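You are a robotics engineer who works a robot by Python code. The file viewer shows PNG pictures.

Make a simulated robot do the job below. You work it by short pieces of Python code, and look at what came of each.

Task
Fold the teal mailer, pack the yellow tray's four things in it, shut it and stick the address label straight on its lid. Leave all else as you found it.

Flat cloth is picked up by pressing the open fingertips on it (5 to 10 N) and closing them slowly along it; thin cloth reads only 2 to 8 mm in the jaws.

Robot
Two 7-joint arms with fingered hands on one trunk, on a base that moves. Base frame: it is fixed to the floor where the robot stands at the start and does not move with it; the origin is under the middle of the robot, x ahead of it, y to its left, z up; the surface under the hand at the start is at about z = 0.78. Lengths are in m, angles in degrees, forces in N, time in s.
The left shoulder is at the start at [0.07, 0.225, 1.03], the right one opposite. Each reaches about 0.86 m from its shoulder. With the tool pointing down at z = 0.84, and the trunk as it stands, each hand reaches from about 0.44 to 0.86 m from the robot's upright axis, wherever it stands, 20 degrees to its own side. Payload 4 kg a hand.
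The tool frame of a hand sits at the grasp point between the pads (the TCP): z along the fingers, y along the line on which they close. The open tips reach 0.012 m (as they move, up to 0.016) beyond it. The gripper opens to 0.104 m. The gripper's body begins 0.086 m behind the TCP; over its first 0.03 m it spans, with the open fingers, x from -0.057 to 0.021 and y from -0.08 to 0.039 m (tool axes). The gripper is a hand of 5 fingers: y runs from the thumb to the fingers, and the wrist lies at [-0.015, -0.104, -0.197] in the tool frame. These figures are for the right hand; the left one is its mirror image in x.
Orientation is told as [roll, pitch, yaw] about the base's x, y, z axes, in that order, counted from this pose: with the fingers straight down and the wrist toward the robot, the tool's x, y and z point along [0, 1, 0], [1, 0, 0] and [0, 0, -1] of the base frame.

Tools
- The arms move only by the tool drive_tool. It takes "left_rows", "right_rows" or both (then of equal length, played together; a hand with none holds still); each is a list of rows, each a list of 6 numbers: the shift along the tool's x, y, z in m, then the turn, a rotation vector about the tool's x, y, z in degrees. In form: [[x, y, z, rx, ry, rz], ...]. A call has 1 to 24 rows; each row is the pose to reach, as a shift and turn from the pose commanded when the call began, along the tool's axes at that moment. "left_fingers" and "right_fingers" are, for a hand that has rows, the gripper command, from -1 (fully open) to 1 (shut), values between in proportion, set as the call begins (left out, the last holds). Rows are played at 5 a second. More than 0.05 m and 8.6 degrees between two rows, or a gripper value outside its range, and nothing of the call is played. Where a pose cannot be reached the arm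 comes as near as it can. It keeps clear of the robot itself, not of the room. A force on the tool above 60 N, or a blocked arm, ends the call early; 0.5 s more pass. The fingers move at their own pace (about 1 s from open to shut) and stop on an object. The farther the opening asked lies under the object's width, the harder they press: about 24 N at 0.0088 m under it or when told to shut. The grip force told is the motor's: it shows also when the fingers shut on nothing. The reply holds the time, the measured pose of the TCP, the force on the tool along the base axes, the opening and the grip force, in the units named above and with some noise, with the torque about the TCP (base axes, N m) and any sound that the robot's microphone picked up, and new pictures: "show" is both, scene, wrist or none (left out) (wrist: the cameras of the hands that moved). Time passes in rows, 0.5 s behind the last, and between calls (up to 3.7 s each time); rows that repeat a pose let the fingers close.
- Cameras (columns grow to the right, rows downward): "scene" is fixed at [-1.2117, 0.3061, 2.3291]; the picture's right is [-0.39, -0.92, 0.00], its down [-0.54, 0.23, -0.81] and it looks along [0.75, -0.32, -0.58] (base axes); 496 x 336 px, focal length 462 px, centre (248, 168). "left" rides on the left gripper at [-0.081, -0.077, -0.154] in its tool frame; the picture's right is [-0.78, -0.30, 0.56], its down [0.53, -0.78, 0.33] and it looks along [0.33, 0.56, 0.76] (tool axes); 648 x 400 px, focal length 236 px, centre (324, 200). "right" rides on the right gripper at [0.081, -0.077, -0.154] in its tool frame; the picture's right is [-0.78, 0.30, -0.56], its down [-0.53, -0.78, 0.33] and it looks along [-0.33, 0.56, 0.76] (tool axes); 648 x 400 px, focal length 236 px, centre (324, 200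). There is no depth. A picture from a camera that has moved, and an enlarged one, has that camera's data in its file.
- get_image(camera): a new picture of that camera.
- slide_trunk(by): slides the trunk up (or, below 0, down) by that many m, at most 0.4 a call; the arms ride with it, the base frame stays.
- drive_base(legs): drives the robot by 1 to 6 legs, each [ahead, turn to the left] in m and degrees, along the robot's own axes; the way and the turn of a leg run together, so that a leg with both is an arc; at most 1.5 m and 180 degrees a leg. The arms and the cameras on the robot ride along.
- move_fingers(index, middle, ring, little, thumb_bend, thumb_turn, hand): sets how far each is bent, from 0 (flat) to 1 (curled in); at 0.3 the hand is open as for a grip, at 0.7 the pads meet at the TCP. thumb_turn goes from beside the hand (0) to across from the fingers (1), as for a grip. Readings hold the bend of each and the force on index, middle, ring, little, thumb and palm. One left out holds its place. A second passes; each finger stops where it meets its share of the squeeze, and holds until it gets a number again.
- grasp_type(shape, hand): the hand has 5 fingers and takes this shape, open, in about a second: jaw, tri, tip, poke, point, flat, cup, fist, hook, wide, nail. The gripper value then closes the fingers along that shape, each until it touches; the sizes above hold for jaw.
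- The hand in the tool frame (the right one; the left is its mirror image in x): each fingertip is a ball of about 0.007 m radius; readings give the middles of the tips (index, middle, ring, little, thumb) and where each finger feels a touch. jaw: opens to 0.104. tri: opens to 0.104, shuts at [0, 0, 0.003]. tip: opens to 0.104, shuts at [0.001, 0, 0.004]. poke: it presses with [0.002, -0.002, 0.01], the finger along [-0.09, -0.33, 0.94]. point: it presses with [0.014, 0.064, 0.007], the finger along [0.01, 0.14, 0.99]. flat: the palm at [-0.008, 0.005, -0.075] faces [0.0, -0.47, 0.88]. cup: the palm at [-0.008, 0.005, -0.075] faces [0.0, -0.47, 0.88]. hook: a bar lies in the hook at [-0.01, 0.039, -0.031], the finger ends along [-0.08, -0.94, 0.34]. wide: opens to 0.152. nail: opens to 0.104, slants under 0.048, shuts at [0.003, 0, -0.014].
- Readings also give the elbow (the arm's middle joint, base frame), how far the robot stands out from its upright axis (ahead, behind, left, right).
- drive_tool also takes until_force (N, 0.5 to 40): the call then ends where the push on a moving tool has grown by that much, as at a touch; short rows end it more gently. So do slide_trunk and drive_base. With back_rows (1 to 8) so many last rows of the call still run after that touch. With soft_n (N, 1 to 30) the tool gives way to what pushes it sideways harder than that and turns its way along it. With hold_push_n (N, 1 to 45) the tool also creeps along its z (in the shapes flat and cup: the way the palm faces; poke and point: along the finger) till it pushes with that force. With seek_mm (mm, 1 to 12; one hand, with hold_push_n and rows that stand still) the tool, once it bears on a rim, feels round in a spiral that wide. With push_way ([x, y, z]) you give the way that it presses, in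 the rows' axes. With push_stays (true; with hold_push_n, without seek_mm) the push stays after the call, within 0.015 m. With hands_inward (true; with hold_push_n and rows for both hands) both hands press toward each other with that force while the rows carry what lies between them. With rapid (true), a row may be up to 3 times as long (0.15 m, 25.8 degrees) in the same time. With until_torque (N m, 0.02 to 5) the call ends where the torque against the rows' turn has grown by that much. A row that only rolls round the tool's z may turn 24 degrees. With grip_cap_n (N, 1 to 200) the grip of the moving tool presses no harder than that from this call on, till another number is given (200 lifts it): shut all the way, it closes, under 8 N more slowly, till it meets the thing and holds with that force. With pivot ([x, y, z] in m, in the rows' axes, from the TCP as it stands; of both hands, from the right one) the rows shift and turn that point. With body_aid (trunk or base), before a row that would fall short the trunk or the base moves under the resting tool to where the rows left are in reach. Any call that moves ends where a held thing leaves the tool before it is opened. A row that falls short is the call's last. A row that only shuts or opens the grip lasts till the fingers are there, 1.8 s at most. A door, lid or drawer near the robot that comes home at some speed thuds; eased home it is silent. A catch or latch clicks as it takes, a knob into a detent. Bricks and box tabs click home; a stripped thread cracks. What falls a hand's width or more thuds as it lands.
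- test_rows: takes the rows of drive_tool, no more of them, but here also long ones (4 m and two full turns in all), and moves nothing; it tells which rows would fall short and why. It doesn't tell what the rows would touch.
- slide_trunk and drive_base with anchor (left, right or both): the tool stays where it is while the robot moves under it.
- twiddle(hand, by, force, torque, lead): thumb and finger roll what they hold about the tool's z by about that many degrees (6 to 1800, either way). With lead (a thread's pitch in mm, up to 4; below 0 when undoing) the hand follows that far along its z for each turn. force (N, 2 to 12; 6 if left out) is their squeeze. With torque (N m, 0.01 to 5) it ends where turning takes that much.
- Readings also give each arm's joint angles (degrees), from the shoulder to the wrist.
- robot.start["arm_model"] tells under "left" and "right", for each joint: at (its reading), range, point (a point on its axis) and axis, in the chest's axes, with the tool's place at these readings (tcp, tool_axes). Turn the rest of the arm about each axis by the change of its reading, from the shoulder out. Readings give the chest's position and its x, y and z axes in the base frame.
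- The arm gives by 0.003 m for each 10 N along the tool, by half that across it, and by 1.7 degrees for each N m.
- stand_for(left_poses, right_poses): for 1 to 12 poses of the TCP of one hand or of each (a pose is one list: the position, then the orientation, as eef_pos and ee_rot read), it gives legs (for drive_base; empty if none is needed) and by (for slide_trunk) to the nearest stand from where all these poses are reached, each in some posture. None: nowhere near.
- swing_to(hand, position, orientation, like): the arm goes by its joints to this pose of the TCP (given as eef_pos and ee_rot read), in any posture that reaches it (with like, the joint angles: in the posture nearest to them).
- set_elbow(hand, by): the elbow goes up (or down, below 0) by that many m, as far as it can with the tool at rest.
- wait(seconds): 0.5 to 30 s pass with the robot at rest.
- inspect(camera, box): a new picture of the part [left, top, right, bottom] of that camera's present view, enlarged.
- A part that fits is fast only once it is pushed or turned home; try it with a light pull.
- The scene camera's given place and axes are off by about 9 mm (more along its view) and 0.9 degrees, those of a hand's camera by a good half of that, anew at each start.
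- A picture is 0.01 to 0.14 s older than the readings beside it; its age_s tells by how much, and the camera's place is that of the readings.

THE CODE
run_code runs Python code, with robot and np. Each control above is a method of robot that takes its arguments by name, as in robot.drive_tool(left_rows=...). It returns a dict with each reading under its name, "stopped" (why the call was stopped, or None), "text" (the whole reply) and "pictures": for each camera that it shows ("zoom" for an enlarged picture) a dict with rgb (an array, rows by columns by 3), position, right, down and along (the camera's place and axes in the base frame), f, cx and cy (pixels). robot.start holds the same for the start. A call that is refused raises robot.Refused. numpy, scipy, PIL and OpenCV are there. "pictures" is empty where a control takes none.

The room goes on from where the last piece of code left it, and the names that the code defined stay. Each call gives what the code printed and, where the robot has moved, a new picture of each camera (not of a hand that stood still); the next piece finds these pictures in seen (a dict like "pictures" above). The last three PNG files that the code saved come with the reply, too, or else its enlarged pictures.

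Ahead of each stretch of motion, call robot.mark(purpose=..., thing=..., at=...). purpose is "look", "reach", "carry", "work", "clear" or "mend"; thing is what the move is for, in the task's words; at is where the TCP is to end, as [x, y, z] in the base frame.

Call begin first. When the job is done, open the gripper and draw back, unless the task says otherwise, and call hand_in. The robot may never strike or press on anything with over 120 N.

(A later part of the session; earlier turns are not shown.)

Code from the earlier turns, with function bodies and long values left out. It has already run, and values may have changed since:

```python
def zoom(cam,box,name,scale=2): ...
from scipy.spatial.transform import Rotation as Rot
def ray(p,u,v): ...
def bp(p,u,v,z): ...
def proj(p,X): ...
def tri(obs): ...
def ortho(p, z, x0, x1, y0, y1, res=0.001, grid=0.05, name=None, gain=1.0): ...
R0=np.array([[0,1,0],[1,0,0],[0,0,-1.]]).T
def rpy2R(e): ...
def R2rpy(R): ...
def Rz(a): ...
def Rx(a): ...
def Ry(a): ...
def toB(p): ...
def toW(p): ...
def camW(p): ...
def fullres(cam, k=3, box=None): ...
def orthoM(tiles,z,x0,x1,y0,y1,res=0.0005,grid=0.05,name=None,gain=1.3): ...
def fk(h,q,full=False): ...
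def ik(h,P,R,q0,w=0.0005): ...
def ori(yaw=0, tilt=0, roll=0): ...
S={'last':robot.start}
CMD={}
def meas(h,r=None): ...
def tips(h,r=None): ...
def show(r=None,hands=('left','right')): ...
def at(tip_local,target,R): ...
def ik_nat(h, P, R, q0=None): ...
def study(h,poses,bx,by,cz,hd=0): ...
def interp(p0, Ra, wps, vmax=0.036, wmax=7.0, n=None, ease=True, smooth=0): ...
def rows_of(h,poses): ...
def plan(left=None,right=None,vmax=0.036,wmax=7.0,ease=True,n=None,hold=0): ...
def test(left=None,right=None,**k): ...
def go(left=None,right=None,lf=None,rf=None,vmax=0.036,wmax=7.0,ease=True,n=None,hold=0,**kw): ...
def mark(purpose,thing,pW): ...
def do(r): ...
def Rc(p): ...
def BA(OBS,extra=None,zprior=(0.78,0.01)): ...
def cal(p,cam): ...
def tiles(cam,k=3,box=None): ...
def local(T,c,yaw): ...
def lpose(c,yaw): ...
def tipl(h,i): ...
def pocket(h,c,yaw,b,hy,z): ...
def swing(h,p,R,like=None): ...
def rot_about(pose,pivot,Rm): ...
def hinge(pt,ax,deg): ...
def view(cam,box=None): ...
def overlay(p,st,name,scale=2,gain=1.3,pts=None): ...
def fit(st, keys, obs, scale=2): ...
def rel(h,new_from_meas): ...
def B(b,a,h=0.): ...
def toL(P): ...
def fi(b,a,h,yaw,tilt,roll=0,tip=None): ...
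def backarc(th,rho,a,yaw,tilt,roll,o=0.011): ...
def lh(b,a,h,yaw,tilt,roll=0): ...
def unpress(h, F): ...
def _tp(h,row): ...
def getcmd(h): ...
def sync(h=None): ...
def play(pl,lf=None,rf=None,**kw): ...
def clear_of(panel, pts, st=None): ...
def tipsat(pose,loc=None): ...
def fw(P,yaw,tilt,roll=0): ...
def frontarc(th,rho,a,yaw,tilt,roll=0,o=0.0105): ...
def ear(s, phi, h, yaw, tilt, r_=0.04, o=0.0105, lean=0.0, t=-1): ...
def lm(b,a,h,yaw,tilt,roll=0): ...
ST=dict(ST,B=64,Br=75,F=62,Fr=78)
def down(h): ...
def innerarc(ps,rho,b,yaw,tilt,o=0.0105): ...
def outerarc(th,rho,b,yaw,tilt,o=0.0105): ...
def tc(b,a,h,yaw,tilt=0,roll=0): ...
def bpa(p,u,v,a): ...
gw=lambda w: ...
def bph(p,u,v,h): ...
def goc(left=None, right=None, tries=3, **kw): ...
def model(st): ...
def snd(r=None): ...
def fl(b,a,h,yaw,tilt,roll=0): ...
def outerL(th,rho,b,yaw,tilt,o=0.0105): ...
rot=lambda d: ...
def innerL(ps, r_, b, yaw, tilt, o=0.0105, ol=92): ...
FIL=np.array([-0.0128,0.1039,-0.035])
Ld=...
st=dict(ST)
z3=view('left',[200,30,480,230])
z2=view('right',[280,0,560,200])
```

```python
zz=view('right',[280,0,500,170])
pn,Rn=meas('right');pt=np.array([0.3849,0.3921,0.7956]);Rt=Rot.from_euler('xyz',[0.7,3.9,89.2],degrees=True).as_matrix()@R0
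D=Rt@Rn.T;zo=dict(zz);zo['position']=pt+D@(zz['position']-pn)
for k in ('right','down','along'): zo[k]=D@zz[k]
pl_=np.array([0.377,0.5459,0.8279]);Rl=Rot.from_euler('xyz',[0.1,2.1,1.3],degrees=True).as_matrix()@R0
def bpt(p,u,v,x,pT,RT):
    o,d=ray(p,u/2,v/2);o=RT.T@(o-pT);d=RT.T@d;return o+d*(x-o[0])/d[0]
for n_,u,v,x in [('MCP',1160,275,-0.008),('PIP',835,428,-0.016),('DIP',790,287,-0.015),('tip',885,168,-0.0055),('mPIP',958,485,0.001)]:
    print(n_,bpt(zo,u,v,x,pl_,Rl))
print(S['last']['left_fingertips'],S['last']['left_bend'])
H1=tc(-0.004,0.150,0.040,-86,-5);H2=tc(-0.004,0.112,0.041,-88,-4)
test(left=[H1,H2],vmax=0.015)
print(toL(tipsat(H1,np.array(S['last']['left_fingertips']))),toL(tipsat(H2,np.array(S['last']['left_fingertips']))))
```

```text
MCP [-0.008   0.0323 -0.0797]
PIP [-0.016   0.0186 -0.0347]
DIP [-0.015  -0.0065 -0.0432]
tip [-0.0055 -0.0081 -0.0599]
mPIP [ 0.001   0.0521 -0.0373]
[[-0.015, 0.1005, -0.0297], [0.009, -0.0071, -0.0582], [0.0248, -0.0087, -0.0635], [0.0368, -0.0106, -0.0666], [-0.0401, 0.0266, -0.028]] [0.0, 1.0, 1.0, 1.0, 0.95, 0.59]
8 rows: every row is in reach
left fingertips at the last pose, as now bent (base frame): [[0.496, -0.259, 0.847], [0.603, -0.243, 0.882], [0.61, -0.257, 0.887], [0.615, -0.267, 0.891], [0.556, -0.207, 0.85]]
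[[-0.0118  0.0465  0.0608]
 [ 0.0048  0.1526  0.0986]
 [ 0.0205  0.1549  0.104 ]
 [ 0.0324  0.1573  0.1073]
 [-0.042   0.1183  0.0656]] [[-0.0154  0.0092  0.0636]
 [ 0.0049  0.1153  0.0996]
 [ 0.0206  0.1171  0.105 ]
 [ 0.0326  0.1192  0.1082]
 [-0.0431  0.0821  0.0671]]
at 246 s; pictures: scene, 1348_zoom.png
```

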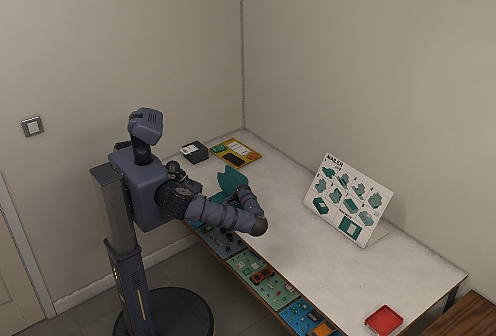

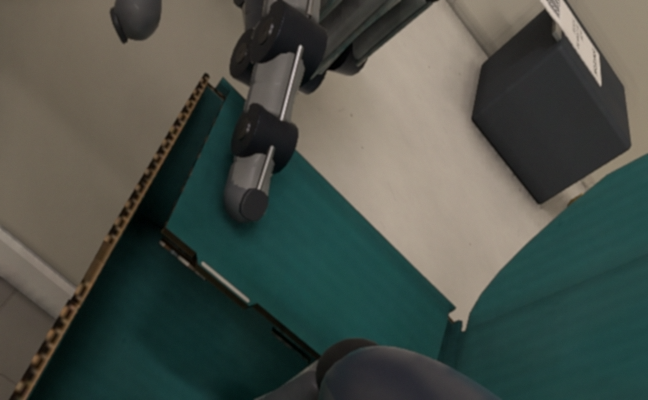

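```python
H1=tc(-0.004,0.152,0.036,-86,-5);H2=tc(-0.004,0.135,0.034,-88,-3)
mark('work','teal mailer: roll the left inner wall in',H2[0])
r=goc(left=[H1],vmax=0.02,grip_cap_n=14);show(hands=['left']);print(toL(tips('left')[0]))
r=do(robot.move_fingers(index=0.42,thumb_bend=0.55,thumb_turn=1.0,hand='left'));sync('left');show(hands=['left']);print(toL(tips('left')),r['left_bend'],snd())
if r['left_bend'][0]>0.08:
    r=goc(left=[H2],n=4,ease=False);show();print(toL(tips('left')),r['left_bend'],snd())
st=dict(ST);st.update(Ol=90,Sl=75,Il=105,Fl=90,Bl=90)
z3=view('left',[200,80,480,300]); overlay(z3,st,'/tmp/l.png',gain=1.8)
z2=view('right',[280,0,500,170]); overlay(z2,st,'/tmp/r.png',gain=1.6)
```

```text
t 247.4 stopped: None | base [-0.0451  0.3964] -0.4 chest z 1.2008
left p [0.374  0.5584 0.8192] rpy [  0.2   4.9 -82.1] F [-1.7 -1.3  1.6] M [-0.23 -0.   -0.12] w 0.0606 gf 1.9 ff [2.2, 0.0, 0.0, 0.1, 0.0, 0.0]
    q [16.8, 35.9, -25.7, 111.4, -115.5, 84.7, 135.2] elbow [0.1226 0.8083 0.9422]
  >> left_touch: [[-0.0082, 0.0958, -0.0197], -, -, -, -]
  >> right_touch: [[0.0094, 0.0182, 0.0133], [-0.0103, 0.0158, 0.0114], -, -, -]
  >> left joints allow a turn about the tool's z of: [330.0, -50.0]
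[-0.0064  0.0518  0.0539]
t 248.7 stopped: None | base [-0.0451  0.3964] -0.4 chest z 1.2008
left p [0.3744 0.5586 0.819 ] rpy [  0.1   4.8 -81.7] F [ 0.6 -0.9  0.7] M [-0.22 -0.01  0.01] w 0.0971 gf 0.9 ff [2.1, 0.0, 0.1, 0.0, 0.0, 0.0]
    q [16.7, 35.9, -25.6, 111.4, -115.6, 84.6, 135.4] elbow [0.1239 0.8075 0.9437]
  >> left_mean force: [-0.61, -0.42, 2.2]
  >> left_touch: [[-0.0088, 0.0954, -0.0192], -, -, -, -]
  >> right_mean force: [-0.95, 0.33, 21.39]
  >> right_touch: [[0.0083, 0.0185, 0.0122], [-0.0113, 0.0145, 0.0123], -, -, -]
[[-0.0065  0.0522  0.0536]
 [ 0.0045  0.1543  0.0951]
 [ 0.0201  0.1566  0.1005]
 [ 0.032   0.1591  0.1038]
 [-0.0186  0.1641  0.039 ]] [0.0, 1.0, 1.0, 1.0, 0.46, 0.9] []
at 249 s; pictures: scene, left, l.png, r.png
```

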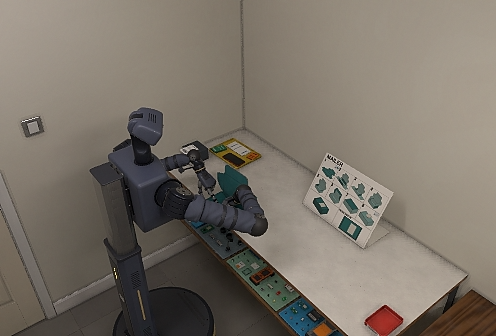

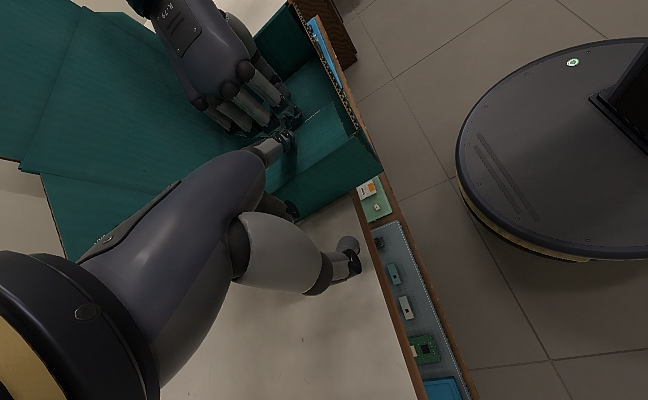

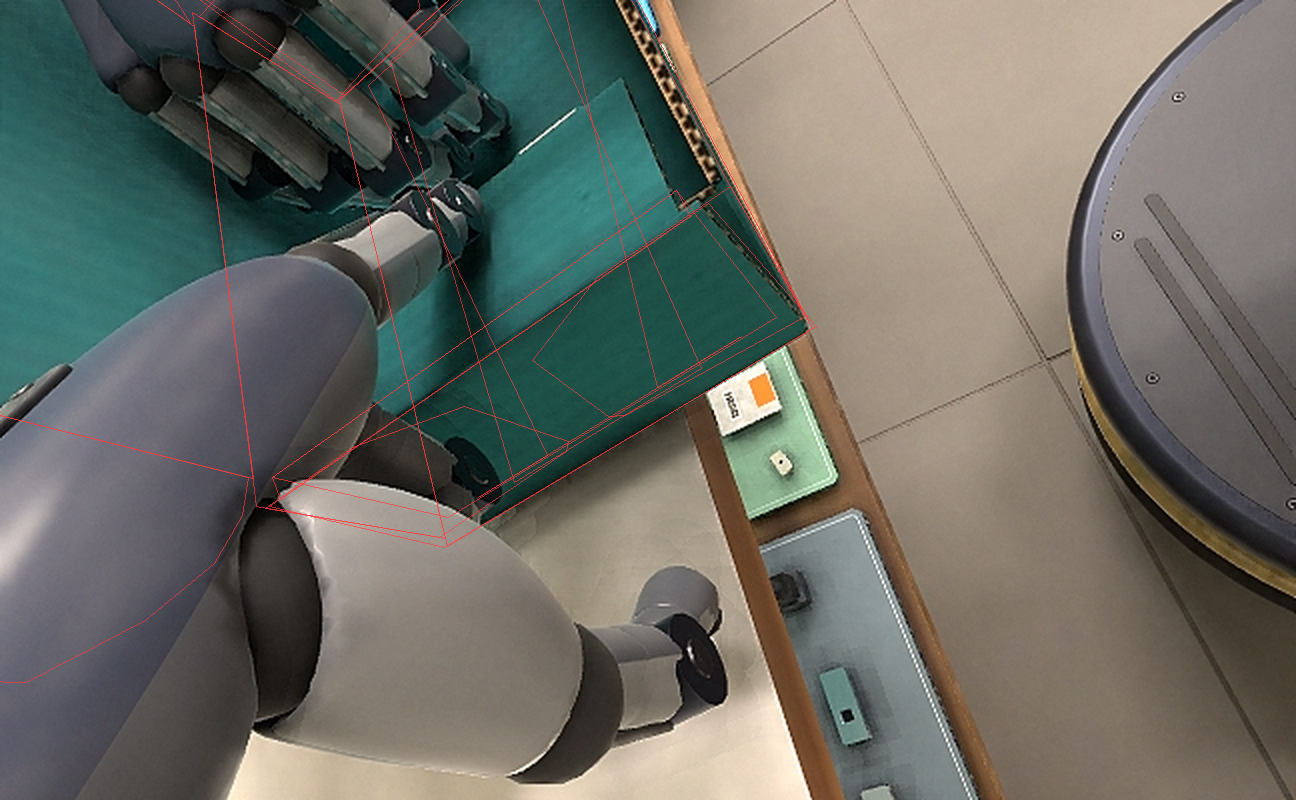

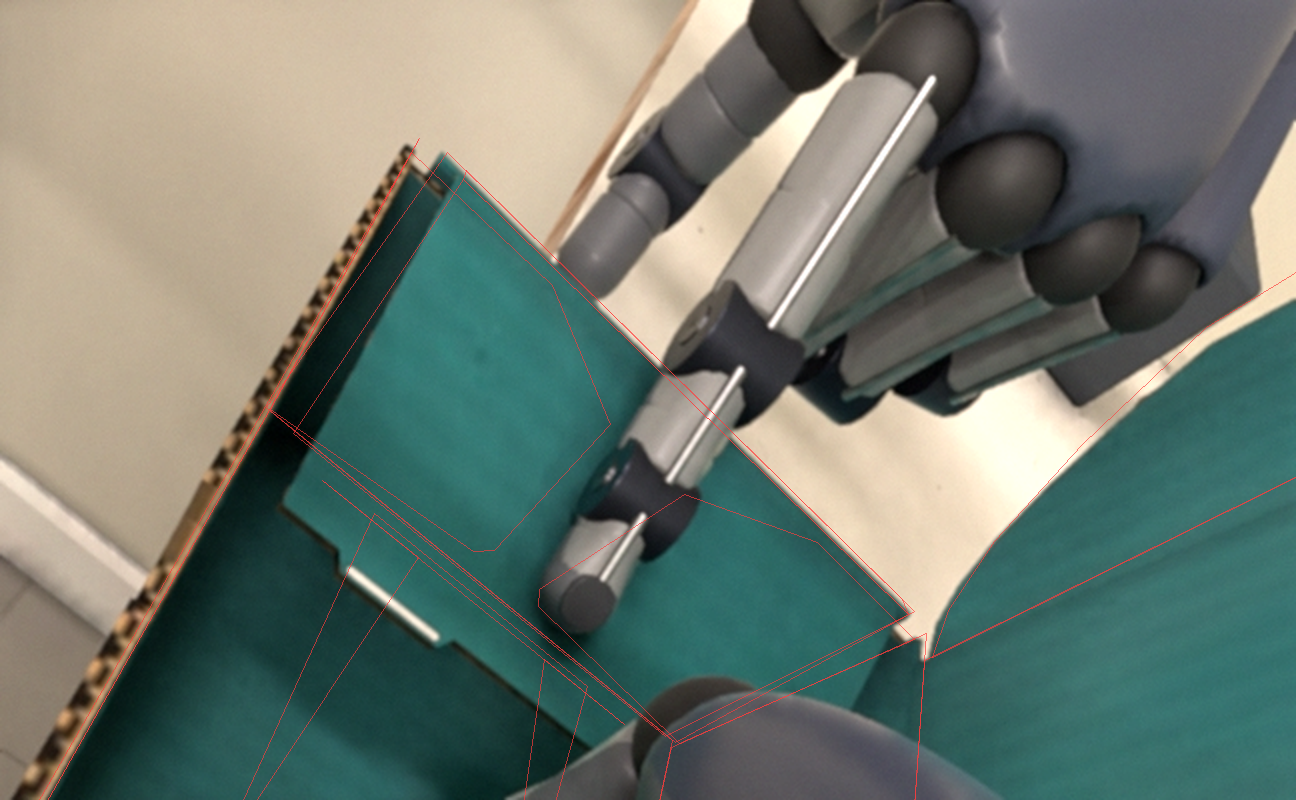

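```python
r=do(robot.move_fingers(index=0.42,hand='left'));sync('left');show(hands=['left']);print(toL(tips('left')),r['left_bend'],snd())
if r['left_bend'][0]>0.08:
    r=goc(left=[H2],n=4,ease=False);show();print(toL(tips('left')),r['left_bend'],snd())
st=dict(ST);st.update(Ol=90,Sl=75,Il=105,Fl=90,Bl=90)
z3=view('left',[200,80,480,300]); overlay(z3,st,'/tmp/l.png',gain=1.8)
z2=view('right',[280,0,500,170]); overlay(z2,st,'/tmp/r.png',gain=1.6)
```

```text
t 250.0 stopped: None | base [-0.0451  0.3964] -0.4 chest z 1.2008
left p [0.3759 0.5574 0.818 ] rpy [  0.1   4.9 -81.6] F [ 1.3 -3.1  1.6] M [-0.19  0.01  0.04] w 0.1058 gf 1.7 ff [2.9, 0.0, 0.1, 0.0, 0.0, 0.1]
    q [16.7, 35.8, -25.7, 111.5, -115.8, 84.6, 135.6] elbow [0.123  0.8066 0.9419]
  >> left_mean force: [-1.5, -1.14, 2.04]
  >> left_touch: [[-0.0103, 0.0922, -0.0161], -, -, -, -]
  >> right_mean force: [-1.17, 0.36, 21.32]
  >> right_touch: [[0.0095, 0.0177, 0.0123], [-0.0079, 0.0152, 0.0123], -, -, -]
[[-0.006   0.054   0.0487]
 [ 0.006   0.153   0.0941]
 [ 0.0216  0.1568  0.0994]
 [ 0.0335  0.1578  0.1028]
 [-0.005   0.1738  0.0362]] [0.01, 1.0, 1.0, 1.0, 0.53, 0.99] []
at 250 s; pictures: scene, left, l.png, r.png
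```

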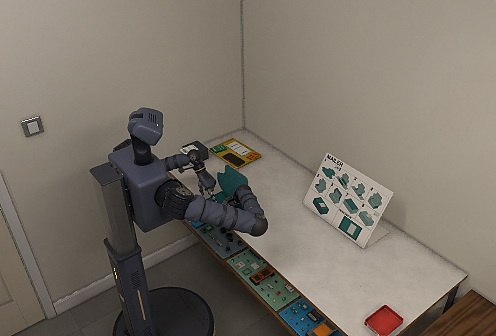

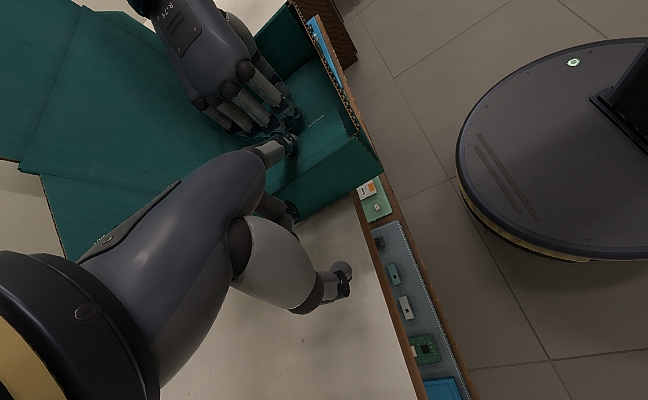

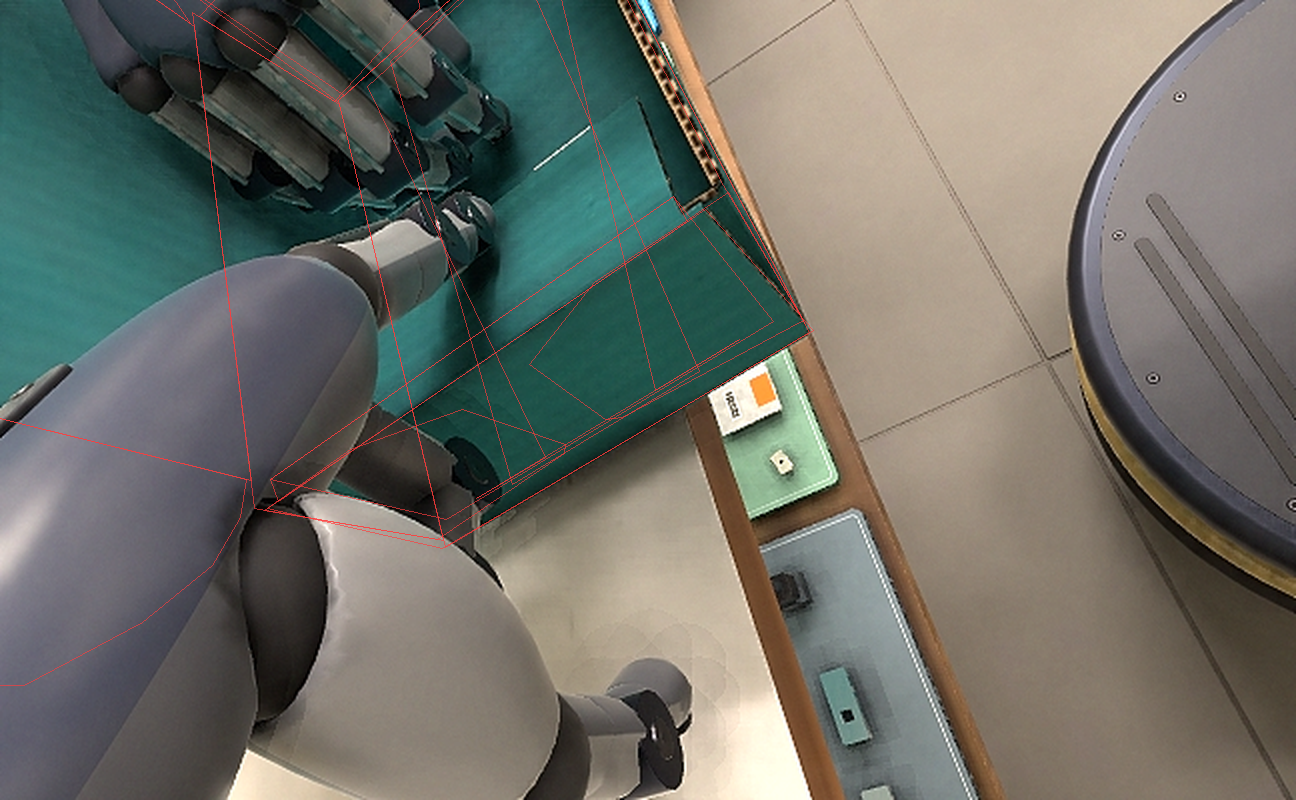

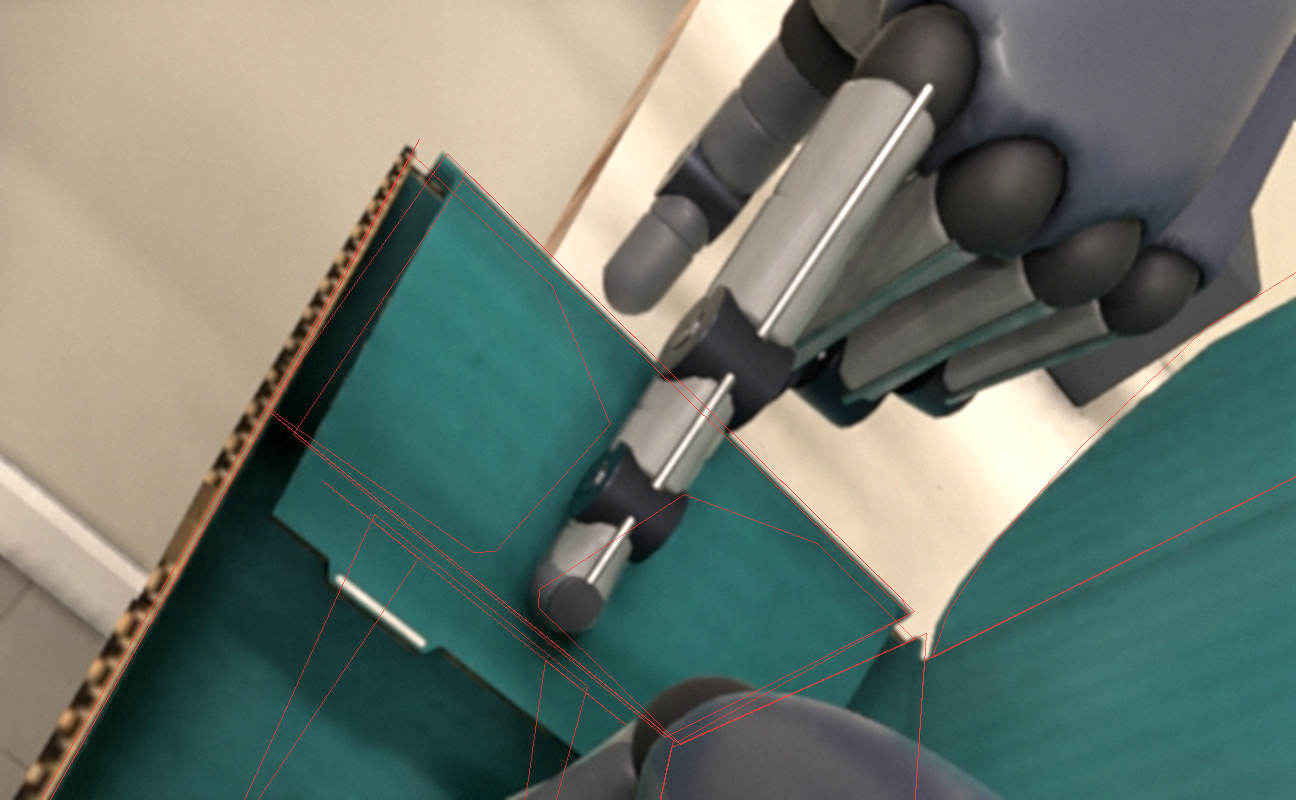

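```python
show()
ST.update(Ol=90,Fl=90,Bl=90,Sl=60,Il=58)
pl=view('left');pr=view('right');ps=view('scene',[150,60,350,200])
overlay(pl,ST,'l.png',gain=1.4);overlay(pr,ST,'r.png',gain=1.4);overlay(ps,None,'s.png')
print(toL(tips('left')));print(toL(tips('right')))
print(S['last']['text'])
```

```text
t 250.0 stopped: None | base [-0.0451  0.3964] -0.4 chest z 1.2008
left p [0.3759 0.5574 0.818 ] rpy [  0.1   4.9 -81.6] F [ 1.3 -3.1  1.6] M [-0.19  0.01  0.04] w 0.1058 gf 1.7 ff [2.9, 0.0, 0.1, 0.0, 0.0, 0.1]
    q [16.7, 35.8, -25.7, 111.5, -115.8, 84.6, 135.6] elbow [0.123  0.8066 0.9419]
right p [0.394  0.3686 0.7962] rpy [ 0.9  4.  92.2] F [-0.5 -0.9 22.1] M [0.33 0.2  0.05] w 0.0213 gf 0.1 ff [18.0, 3.3, 0.0, 0.0, 0.0, 0.0]
    q [61.1, 32.8, -87.9, 97.2, 82.9, -51.3, -33.9] elbow [0.2783 0.0064 1.06  ]
  >> left_mean force: [-1.5, -1.14, 2.04]
  >> left_touch: [[-0.0103, 0.0922, -0.0161], -, -, -, -]
  >> right_mean force: [-1.17, 0.36, 21.32]
  >> right_touch: [[0.0095, 0.0177, 0.0123], [-0.0079, 0.0152, 0.0123], -, -, -]
[[-0.006   0.054   0.0487]
 [ 0.006   0.153   0.0941]
 [ 0.0216  0.1568  0.0994]
 [ 0.0335  0.1578  0.1028]
 [-0.005   0.1738  0.0362]]
[[-0.004  -0.0225  0.0083]
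 [ 0.0147 -0.0236  0.0077]
 [ 0.0302 -0.0237  0.0122]
 [ 0.0454 -0.0214  0.0241]
 [ 0.0005 -0.058   0.0129]]
time: 250.0
left_eef_pos: [0.6338, -0.2244, 0.818]
left_ee_rot: [0.1, 4.9, -157.1]
left_contact_force: [-2.7, -2.0, 1.6]
left_mean force: [-1.5, -1.14, 2.04]
left_moment: [-0.04, 0.19, 0.04]
left_grip_width: 0.1058
left_finger_force: 1.7
left_shape: fingers
left_bend: [0.01, 1.0, 1.0, 1.0, 0.53, 0.99]
left_finger forces: [2.9, 0.0, 0.1, 0.0, 0.0, 0.1]
left_fingertips: [[-0.0102, 0.0943, -0.0214], [0.009, -0.0071, -0.0582], [0.0249, -0.0102, -0.0632], [0.0368, -0.0106, -0.0666], [-0.0005, -0.0236, 0.0013]]
left_touch: [[-0.0103, 0.0922, -0.0161], -, -, -, -]
left_joint angles: [16.7, 35.8, -25.7, 111.5, -115.8, 84.6, 135.6]
left_elbow: [0.8117, 0.0829, 0.9419]
right_eef_pos: [0.4555, -0.2892, 0.7962]
right_ee_rot: [0.9, 4.0, 16.7]
right_contact_force: [-1.0, 0.3, 22.1]
right_mean force: [-1.17, 0.36, 21.32]
right_still pressing with: 22
right_moment: [0.28, -0.27, 0.05]
right_grip_width: 0.0213
right_finger_force: 0.1
right_shape: jaw
right_bend: [0.62, 0.63, 0.63, 0.62, 0.61, 1.0]
right_finger forces: [18.0, 3.3, 0.0, 0.0, 0.0, 0.0]
right_fingertips: [[0.006, 0.0171, 0.0043], [-0.0128, 0.0167, 0.0046], [-0.0282, 0.0168, -0.0001], [-0.0431, 0.0188, -0.0124], [0.0003, -0.0185, 0.0021]]
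right_touch: [[0.0095, 0.0177, 0.0123], [-0.0079, 0.0152, 0.0123], -, -, -]
right_joint angles: [61.1, 32.8, -87.9, 97.2, 82.9, -51.3, -33.9]
right_elbow: [0.0759, -0.2678, 1.06]
trunk travel left (down, up): [-0.696, 0.244]
robot x, y, heading: [0.3725, 0.1429, -75.9]
stands out: [0.513, 0.27, 0.49, 0.453]
chest position: [0.3717, 0.1428, 1.2008]
chest axes: [[0.247, -0.969, 0.0019], [0.969, 0.247, 0.0004], [-0.0009, 0.0017, 1.0]]
at 250 s; pictures: l.png, r.png, s.png
```

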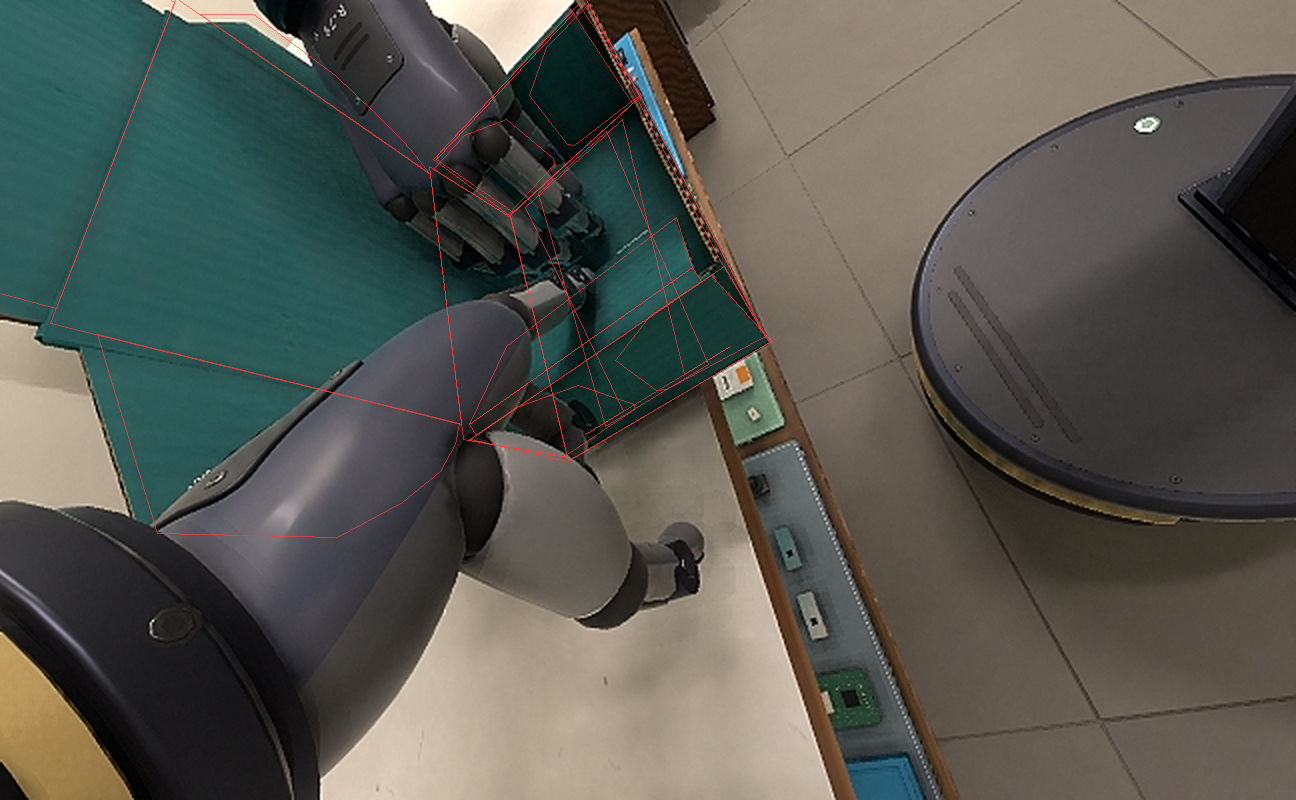

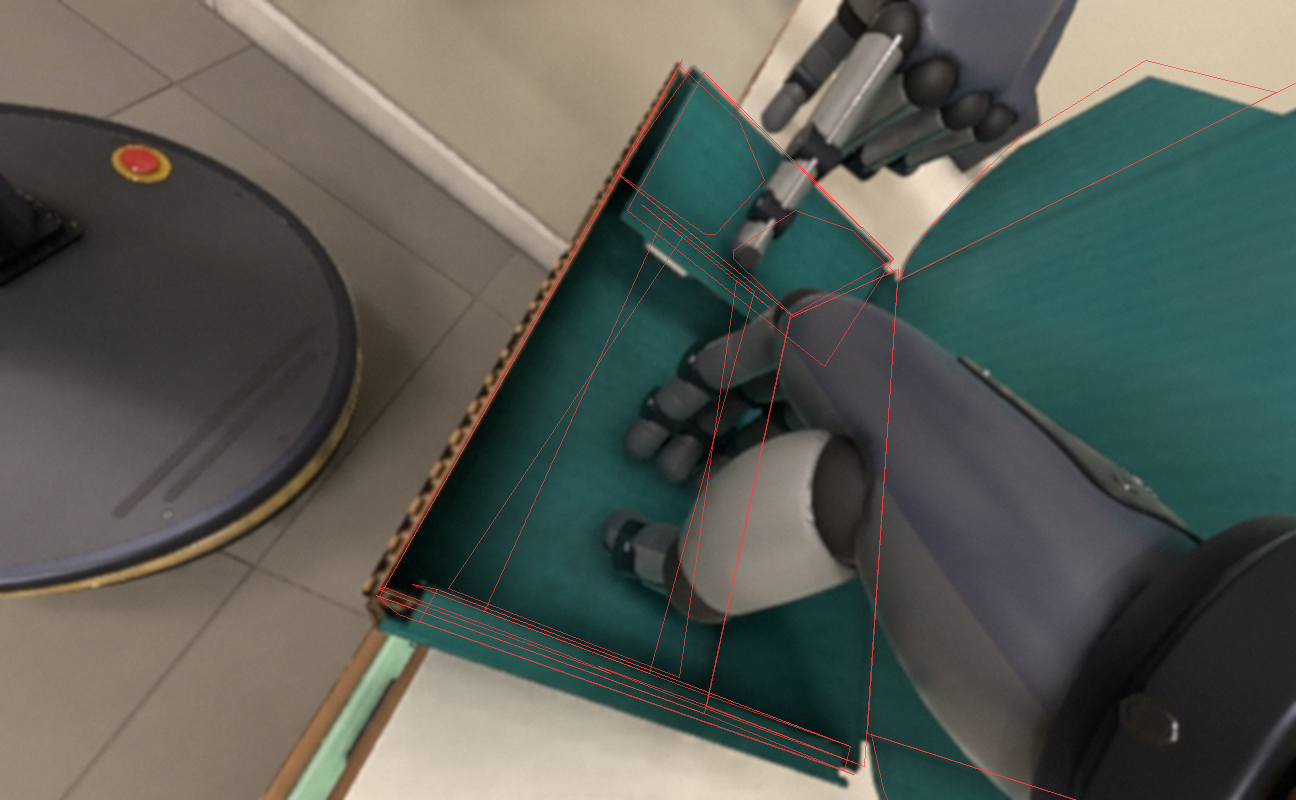

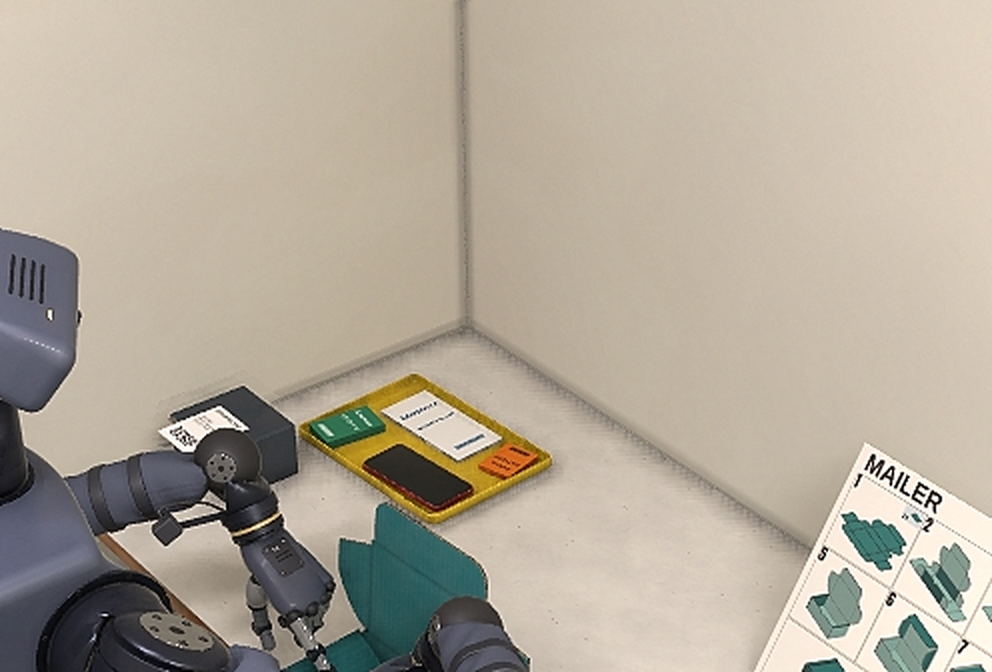

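```python
Hm=tc(-0.004,0.147,0.033,-87,-4)
mark('work','teal mailer: roll the left inner wall in',H2[0])
r=goc(left=[Hm],n=2,grip_cap_n=200)
show(r,['left']);print(r['left_bend'],toL(tips('left'))[0])
r=do(robot.move_fingers(hand='left',index=0.2))
show(r,['left']);print(r['left_bend'],toL(tips('left'))[0])
```

```text
t 250.9 stopped: None | base [-0.0451  0.3964] -0.4 chest z 1.2008
left p [0.3739 0.5529 0.8148] rpy [  0.    3.7 -82.6] F [ 1.1 -0.1  2.2] M [-0.18 -0.01  0.  ] w 0.1077 gf 0.2 ff [2.0, 0.0, 0.0, 0.1, 0.1, 0.0]
    q [16.6, 35.3, -25.8, 110.5, -114.9, 83.9, 133.9] elbow [0.1242 0.8078 0.9398]
  >> left_touch: [[-0.0092, 0.0902, -0.0147], -, -, -, -]
  >> right_touch: [[0.0091, 0.0176, 0.0121], [-0.011, 0.0141, 0.0118], -, -, -]
  >> left joints allow a turn about the tool's z of: [330.0, -50.0]
[0.03, 1.0, 1.0, 1.0, 0.58, 0.99] [-0.0088  0.0521  0.0465]
t 252.1 stopped: None | base [-0.0451  0.3964] -0.4 chest z 1.2008
left p [0.3751 0.5524 0.8166] rpy [  0.1   3.8 -82.6] F [ 0.8 -2.7  1.7] M [-0.07  0.01  0.04] w 0.0993 gf 1.6 ff [2.8, 0.0, 0.0, 0.1, 0.0, 0.1]
    q [16.6, 35.3, -25.9, 110.6, -115.1, 83.9, 134.1] elbow [0.1242 0.8078 0.9398]
  >> left_mean force: [-1.81, -1.03, 1.61]
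  >> left_touch: [[-0.0092, 0.0808, -0.008], -, -, -, -]
  >> right_mean force: [-0.69, 0.63, 22.15]
  >> right_touch: [[0.0095, 0.0177, 0.0122], [-0.0088, 0.0156, 0.012], -, -, -]
[0.09, 1.0, 1.0, 1.0, 0.58, 1.0] [-0.0081  0.0588  0.0404]
at 252 s; pictures: scene, left
```

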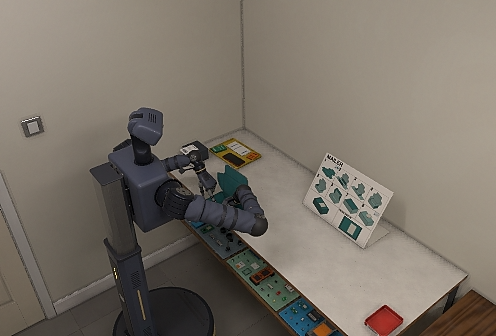

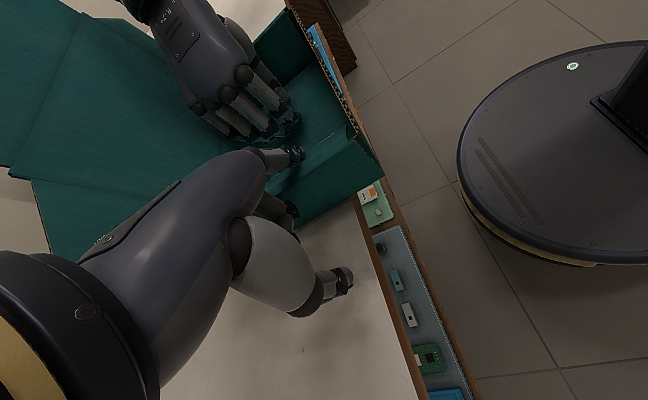

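```python
r=do(robot.move_fingers(hand='left',index=0.42))
show(r,['left']);print(r['left_bend'],toL(tips('left'))[0])
if r['left_bend'][0]>0.14:
    r=goc(left=[H2],n=4)
    show(r,['left']);print(r['left_bend'],toL(tips('left'))[0])
```

```text
t 253.1 stopped: None | base [-0.0451  0.3964] -0.4 chest z 1.2012
left p [0.3756 0.551  0.8165] rpy [  0.1   3.8 -82.7] F [ 0.3 -4.1  1. ] M [-0.04 -0.01  0.04] w 0.0875 gf 1.9 ff [4.1, 0.0, 0.0, 0.0, 0.0, 0.1]
    q [16.7, 35.2, -26.0, 110.6, -115.2, 84.0, 134.1] elbow [0.1245 0.8051 0.946 ]
  >> left_mean force: [-4.01, -1.52, 1.4]
  >> left_touch: [[-0.0084, 0.0609, -0.0145], -, -, -, -]
  >> right_mean force: [-0.61, 1.24, 21.29]
  >> right_touch: [[0.0091, 0.0184, 0.0128], -, -, -, -]
[0.18, 1.0, 1.0, 1.0, 0.57, 1.0] [-0.0067  0.0694  0.0344]
t 254.3 stopped: None | base [-0.0451  0.3964] -0.4 chest z 1.2007
left p [0.3759 0.5431 0.8162] rpy [ -0.1   3.  -83.5] F [0.6 0.2 0.9] M [-0.14 -0.02  0.04] w 0.0783 gf 2.6 ff [2.4, 3.1, 0.0, 0.0, 0.0, 0.1]
    q [17.3, 34.2, -26.7, 110.2, -115.0, 84.0, 133.8] elbow [0.1267 0.8    0.9448]
  >> left_touch: [[-0.007, 0.0595, 0.0027], [0.0099, 0.0306, -0.0295], -, -, -]
  >> right_touch: [[0.0093, 0.0175, 0.0128], -, -, -, -]
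  >> left joints allow a turn about the tool's z of: [330.0, -50.0]
[0.26, 1.0, 1.0, 1.0, 0.51, 1.0] [-0.0083  0.0702  0.0303]
at 255 s; pictures: scene, left
```

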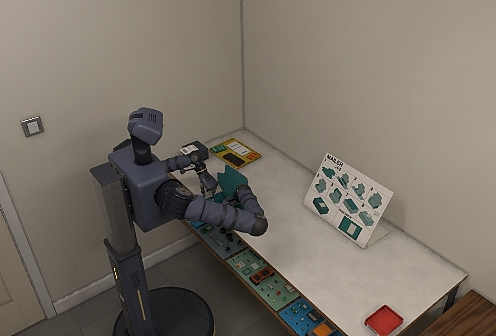

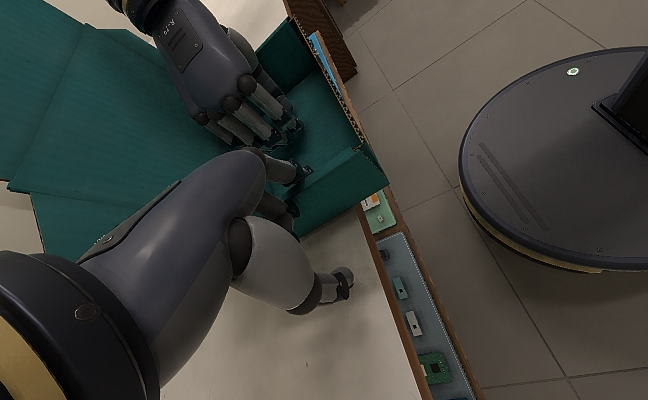

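```python
ST.update(Sl=75,Il=80)
pl=view('left',[200,20,480,240]);pr=view('right',[230,10,510,200])
overlay(pl,ST,'l.png',gain=1.6);overlay(pr,ST,'r.png',gain=1.6)
r=do(robot.wait(seconds=0.5));show(r,['left']);print(r['left_bend'],toL(tips('left'))[0])
```

```text
t 255.2 stopped: None | base [-0.0451  0.3964] -0.4 chest z 1.2007
left p [0.3752 0.5416 0.8167] rpy [  0.    2.9 -83.5] F [-0.1  0.8  2. ] M [-0.11 -0.05  0.04] w 0.0755 gf 2.8 ff [2.7, 3.2, 0.1, 0.1, 0.0, 0.0]
    q [17.2, 34.2, -26.7, 110.3, -115.0, 83.9, 133.9] elbow [0.1267 0.8    0.9448]
  >> left_mean force: [1.4, 0.47, 1.35]
  >> left_touch: [[-0.0059, 0.0568, 0.0044], [0.0095, 0.0301, -0.0293], -, -, -]
  >> right_mean force: [-0.7, 0.1, 20.72]
  >> right_touch: [[0.0091, 0.0182, 0.0123], -, -, -, -]
[0.27, 1.0, 1.0, 1.0, 0.49, 1.0] [-0.0085  0.0723  0.0302]
at 255 s; pictures: scene, l.png, r.png
```

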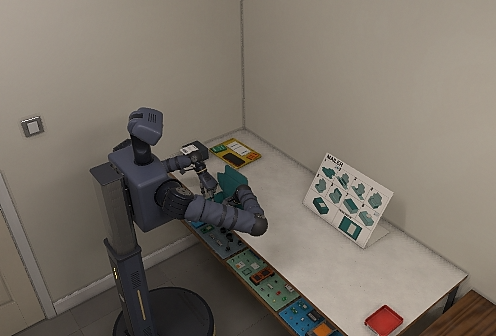

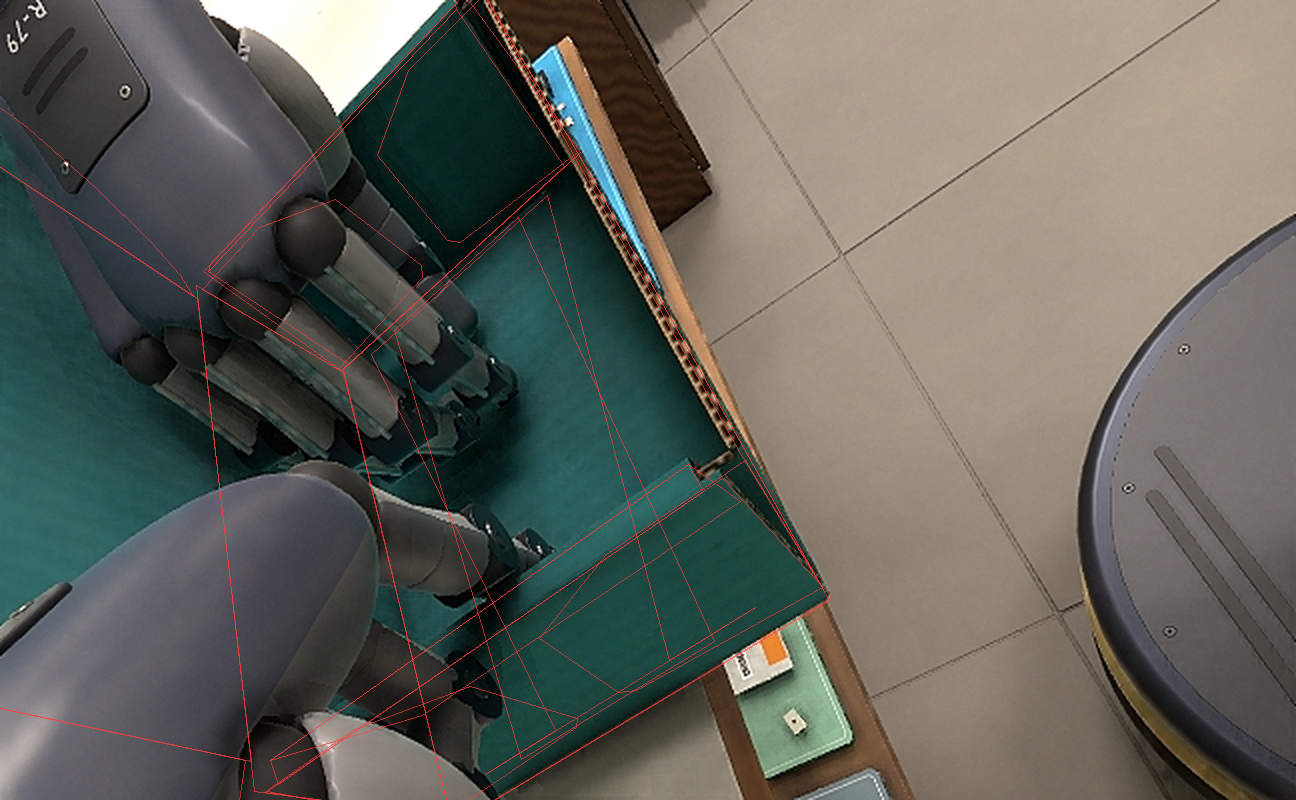

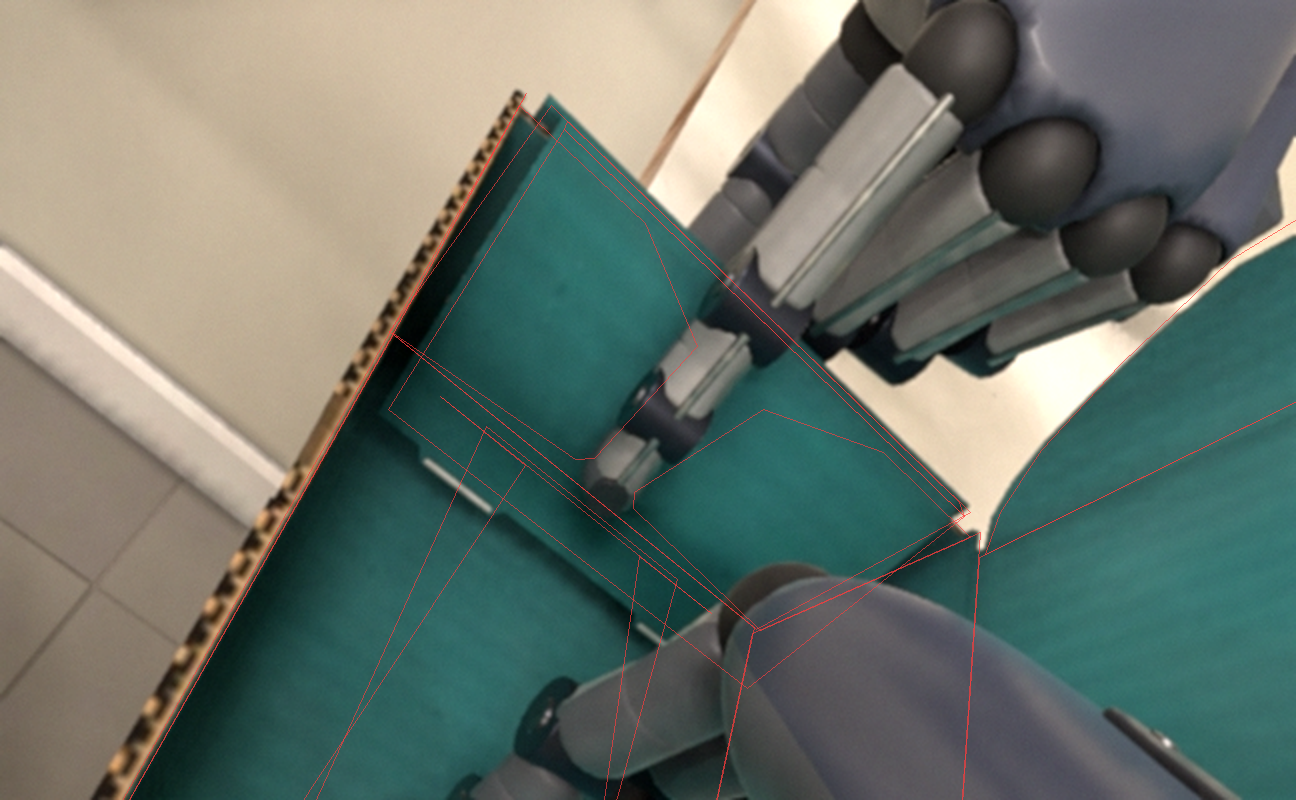

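```python
for k in range(3):
    r=do(robot.move_fingers(hand='left',index=0.5))
    t=toL(tips('left'))[0]
    print(r['time'],r['left_bend'],t,r['left_finger forces'],np.round(toW(r['left_contact_force']),1),r['left_touch'], [l for l in r['text'].split('\n') if 'heard' in l])
    if t[1]>0.086: break
```

```text
256.5 [0.27, 1.0, 1.0, 1.0, 0.49, 1.0] [-0.0081  0.0714  0.0299] [2.1, 2.4, 0.1, 0.1, 0.1, 0.0] [0.8 0.3 1.5] [[-0.0061, 0.057, 0.0033], [0.0101, 0.0304, -0.0286], None, None, None] []
257.8 [0.27, 1.0, 1.0, 1.0, 0.49, 1.0] [-0.0084  0.0711  0.0299] [1.9, 1.9, 0.0, 0.1, 0.1, 0.0] [0.5 0.2 0.6] [[-0.0077, 0.0563, 0.0026], [0.0089, 0.0297, -0.0294], None, None, None] []
259.2 [0.27, 1.0, 1.0, 1.0, 0.49, 1.0] [-0.0092  0.0729  0.0305] [1.5, 0.5, 0.1, 0.0, 0.1, 0.0] [ 0.5 -0.4  1.5] [[-0.0076, 0.057, 0.0043], [0.01, 0.0289, -0.0292], None, None, None] []
at 259 s; pictures: scene
```

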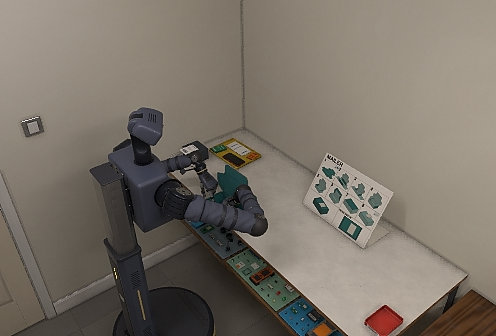

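```python
sync('left')
piv=B(0,0.104,0.063)
ax=Rz(ST['yaw'])@np.array([1.,0,0])
from scipy.spatial.transform import Rotation as Rot
P0=CMD['left']
def rl(ang,dp=(0,0,0)):
    Rm=Rot.from_rotvec(ax*np.radians(ang)).as_matrix()
    return (piv+Rm@(P0[0]-piv)+Rz(ST['yaw'])@np.array(dp),Rm@P0[1])
tl=np.array(S['last']['left_fingertips'])
for ang in (13,25):
    p,R=rl(ang);print(ang,R2rpy(R),toL(p),toL(tl@R.T+p)[[0,4]])
print(test(left=[rl(13),rl(26)]))
```

```text
13 [  0.4783  15.9714 -83.7084] [-0.0041  0.1407  0.0417] [[-0.0094  0.0815  0.0239]
 [-0.0056  0.1684  0.0464]]
25 [  0.9706  27.9627 -83.5232] [-0.0041  0.1443  0.0498] [[-0.0094  0.0901  0.0201]
 [-0.0056  0.1705  0.0602]]
5 rows: every row is in reach
left fingertips at the last pose, as now bent (base frame): [[0.575, -0.238, 0.802], [0.612, -0.24, 0.888], [0.616, -0.255, 0.893], [0.618, -0.266, 0.897], [0.652, -0.216, 0.844]]
None
at 259 s; pictures: scene
```

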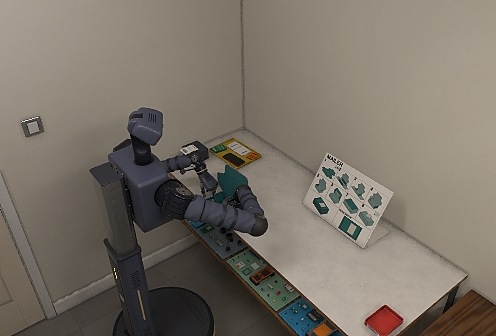

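```python
mark('work','teal mailer: press the left inner wall out against the ears',rl(24)[0])
r=goc(left=[rl(12),rl(24,(0,0,0.001))],n=7,until_force=12)
show(r);print(r['left_bend'],toL(tips('left'))[0])
ST.update(Sl=78,Il=102)
pl=view('left',[200,20,480,240]);pr=view('right',[230,10,510,200])
overlay(pl,ST,'l.png',gain=1.6);overlay(pr,ST,'r.png',gain=1.6)
```

```text
!! left off by [ 0.0009 -0.0042  0.002 ] 1.0
t 261.2 stopped: None | base [-0.0451  0.3964] -0.4 chest z 1.2017
left p [0.3759 0.547  0.8346] rpy [  1.1  26.  -83.4] F [ 1.4 -5.7  5.5] M [-0.45 -0.03  0.02] w 0.0816 gf 4.6 ff [7.7, 1.8, 0.0, 0.0, 0.1, 0.1]
    q [30.1, 29.3, -40.5, 111.5, -130.1, 102.3, 147.4] elbow [0.1882 0.7731 0.9522]
right p [0.3943 0.3683 0.7966] rpy [ 0.9  3.8 92.3] F [ 0.9 -1.2 22.7] M [0.37 0.22 0.  ] w 0.0204 gf 0.0 ff [22.2, 0.2, 0.0, 0.0, 0.0, 0.0]
    q [61.1, 32.9, -87.9, 97.3, 82.8, -51.2, -33.9] elbow [0.2774 0.0095 1.0616]
  >> left_touch: [[-0.0071, 0.0653, 0.0025], [0.0091, 0.0287, -0.0264], -, -, -]
  >> right_touch: [[0.01, 0.0184, 0.0116], -, -, -, -]
  >> left joints allow a turn about the tool's z of: [150.0, -30.0]
[0.23, 1.0, 1.0, 1.0, 0.49, 1.0] [-0.0082  0.0784  0.0229]
at 261 s; pictures: scene, left, l.png, r.png
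```

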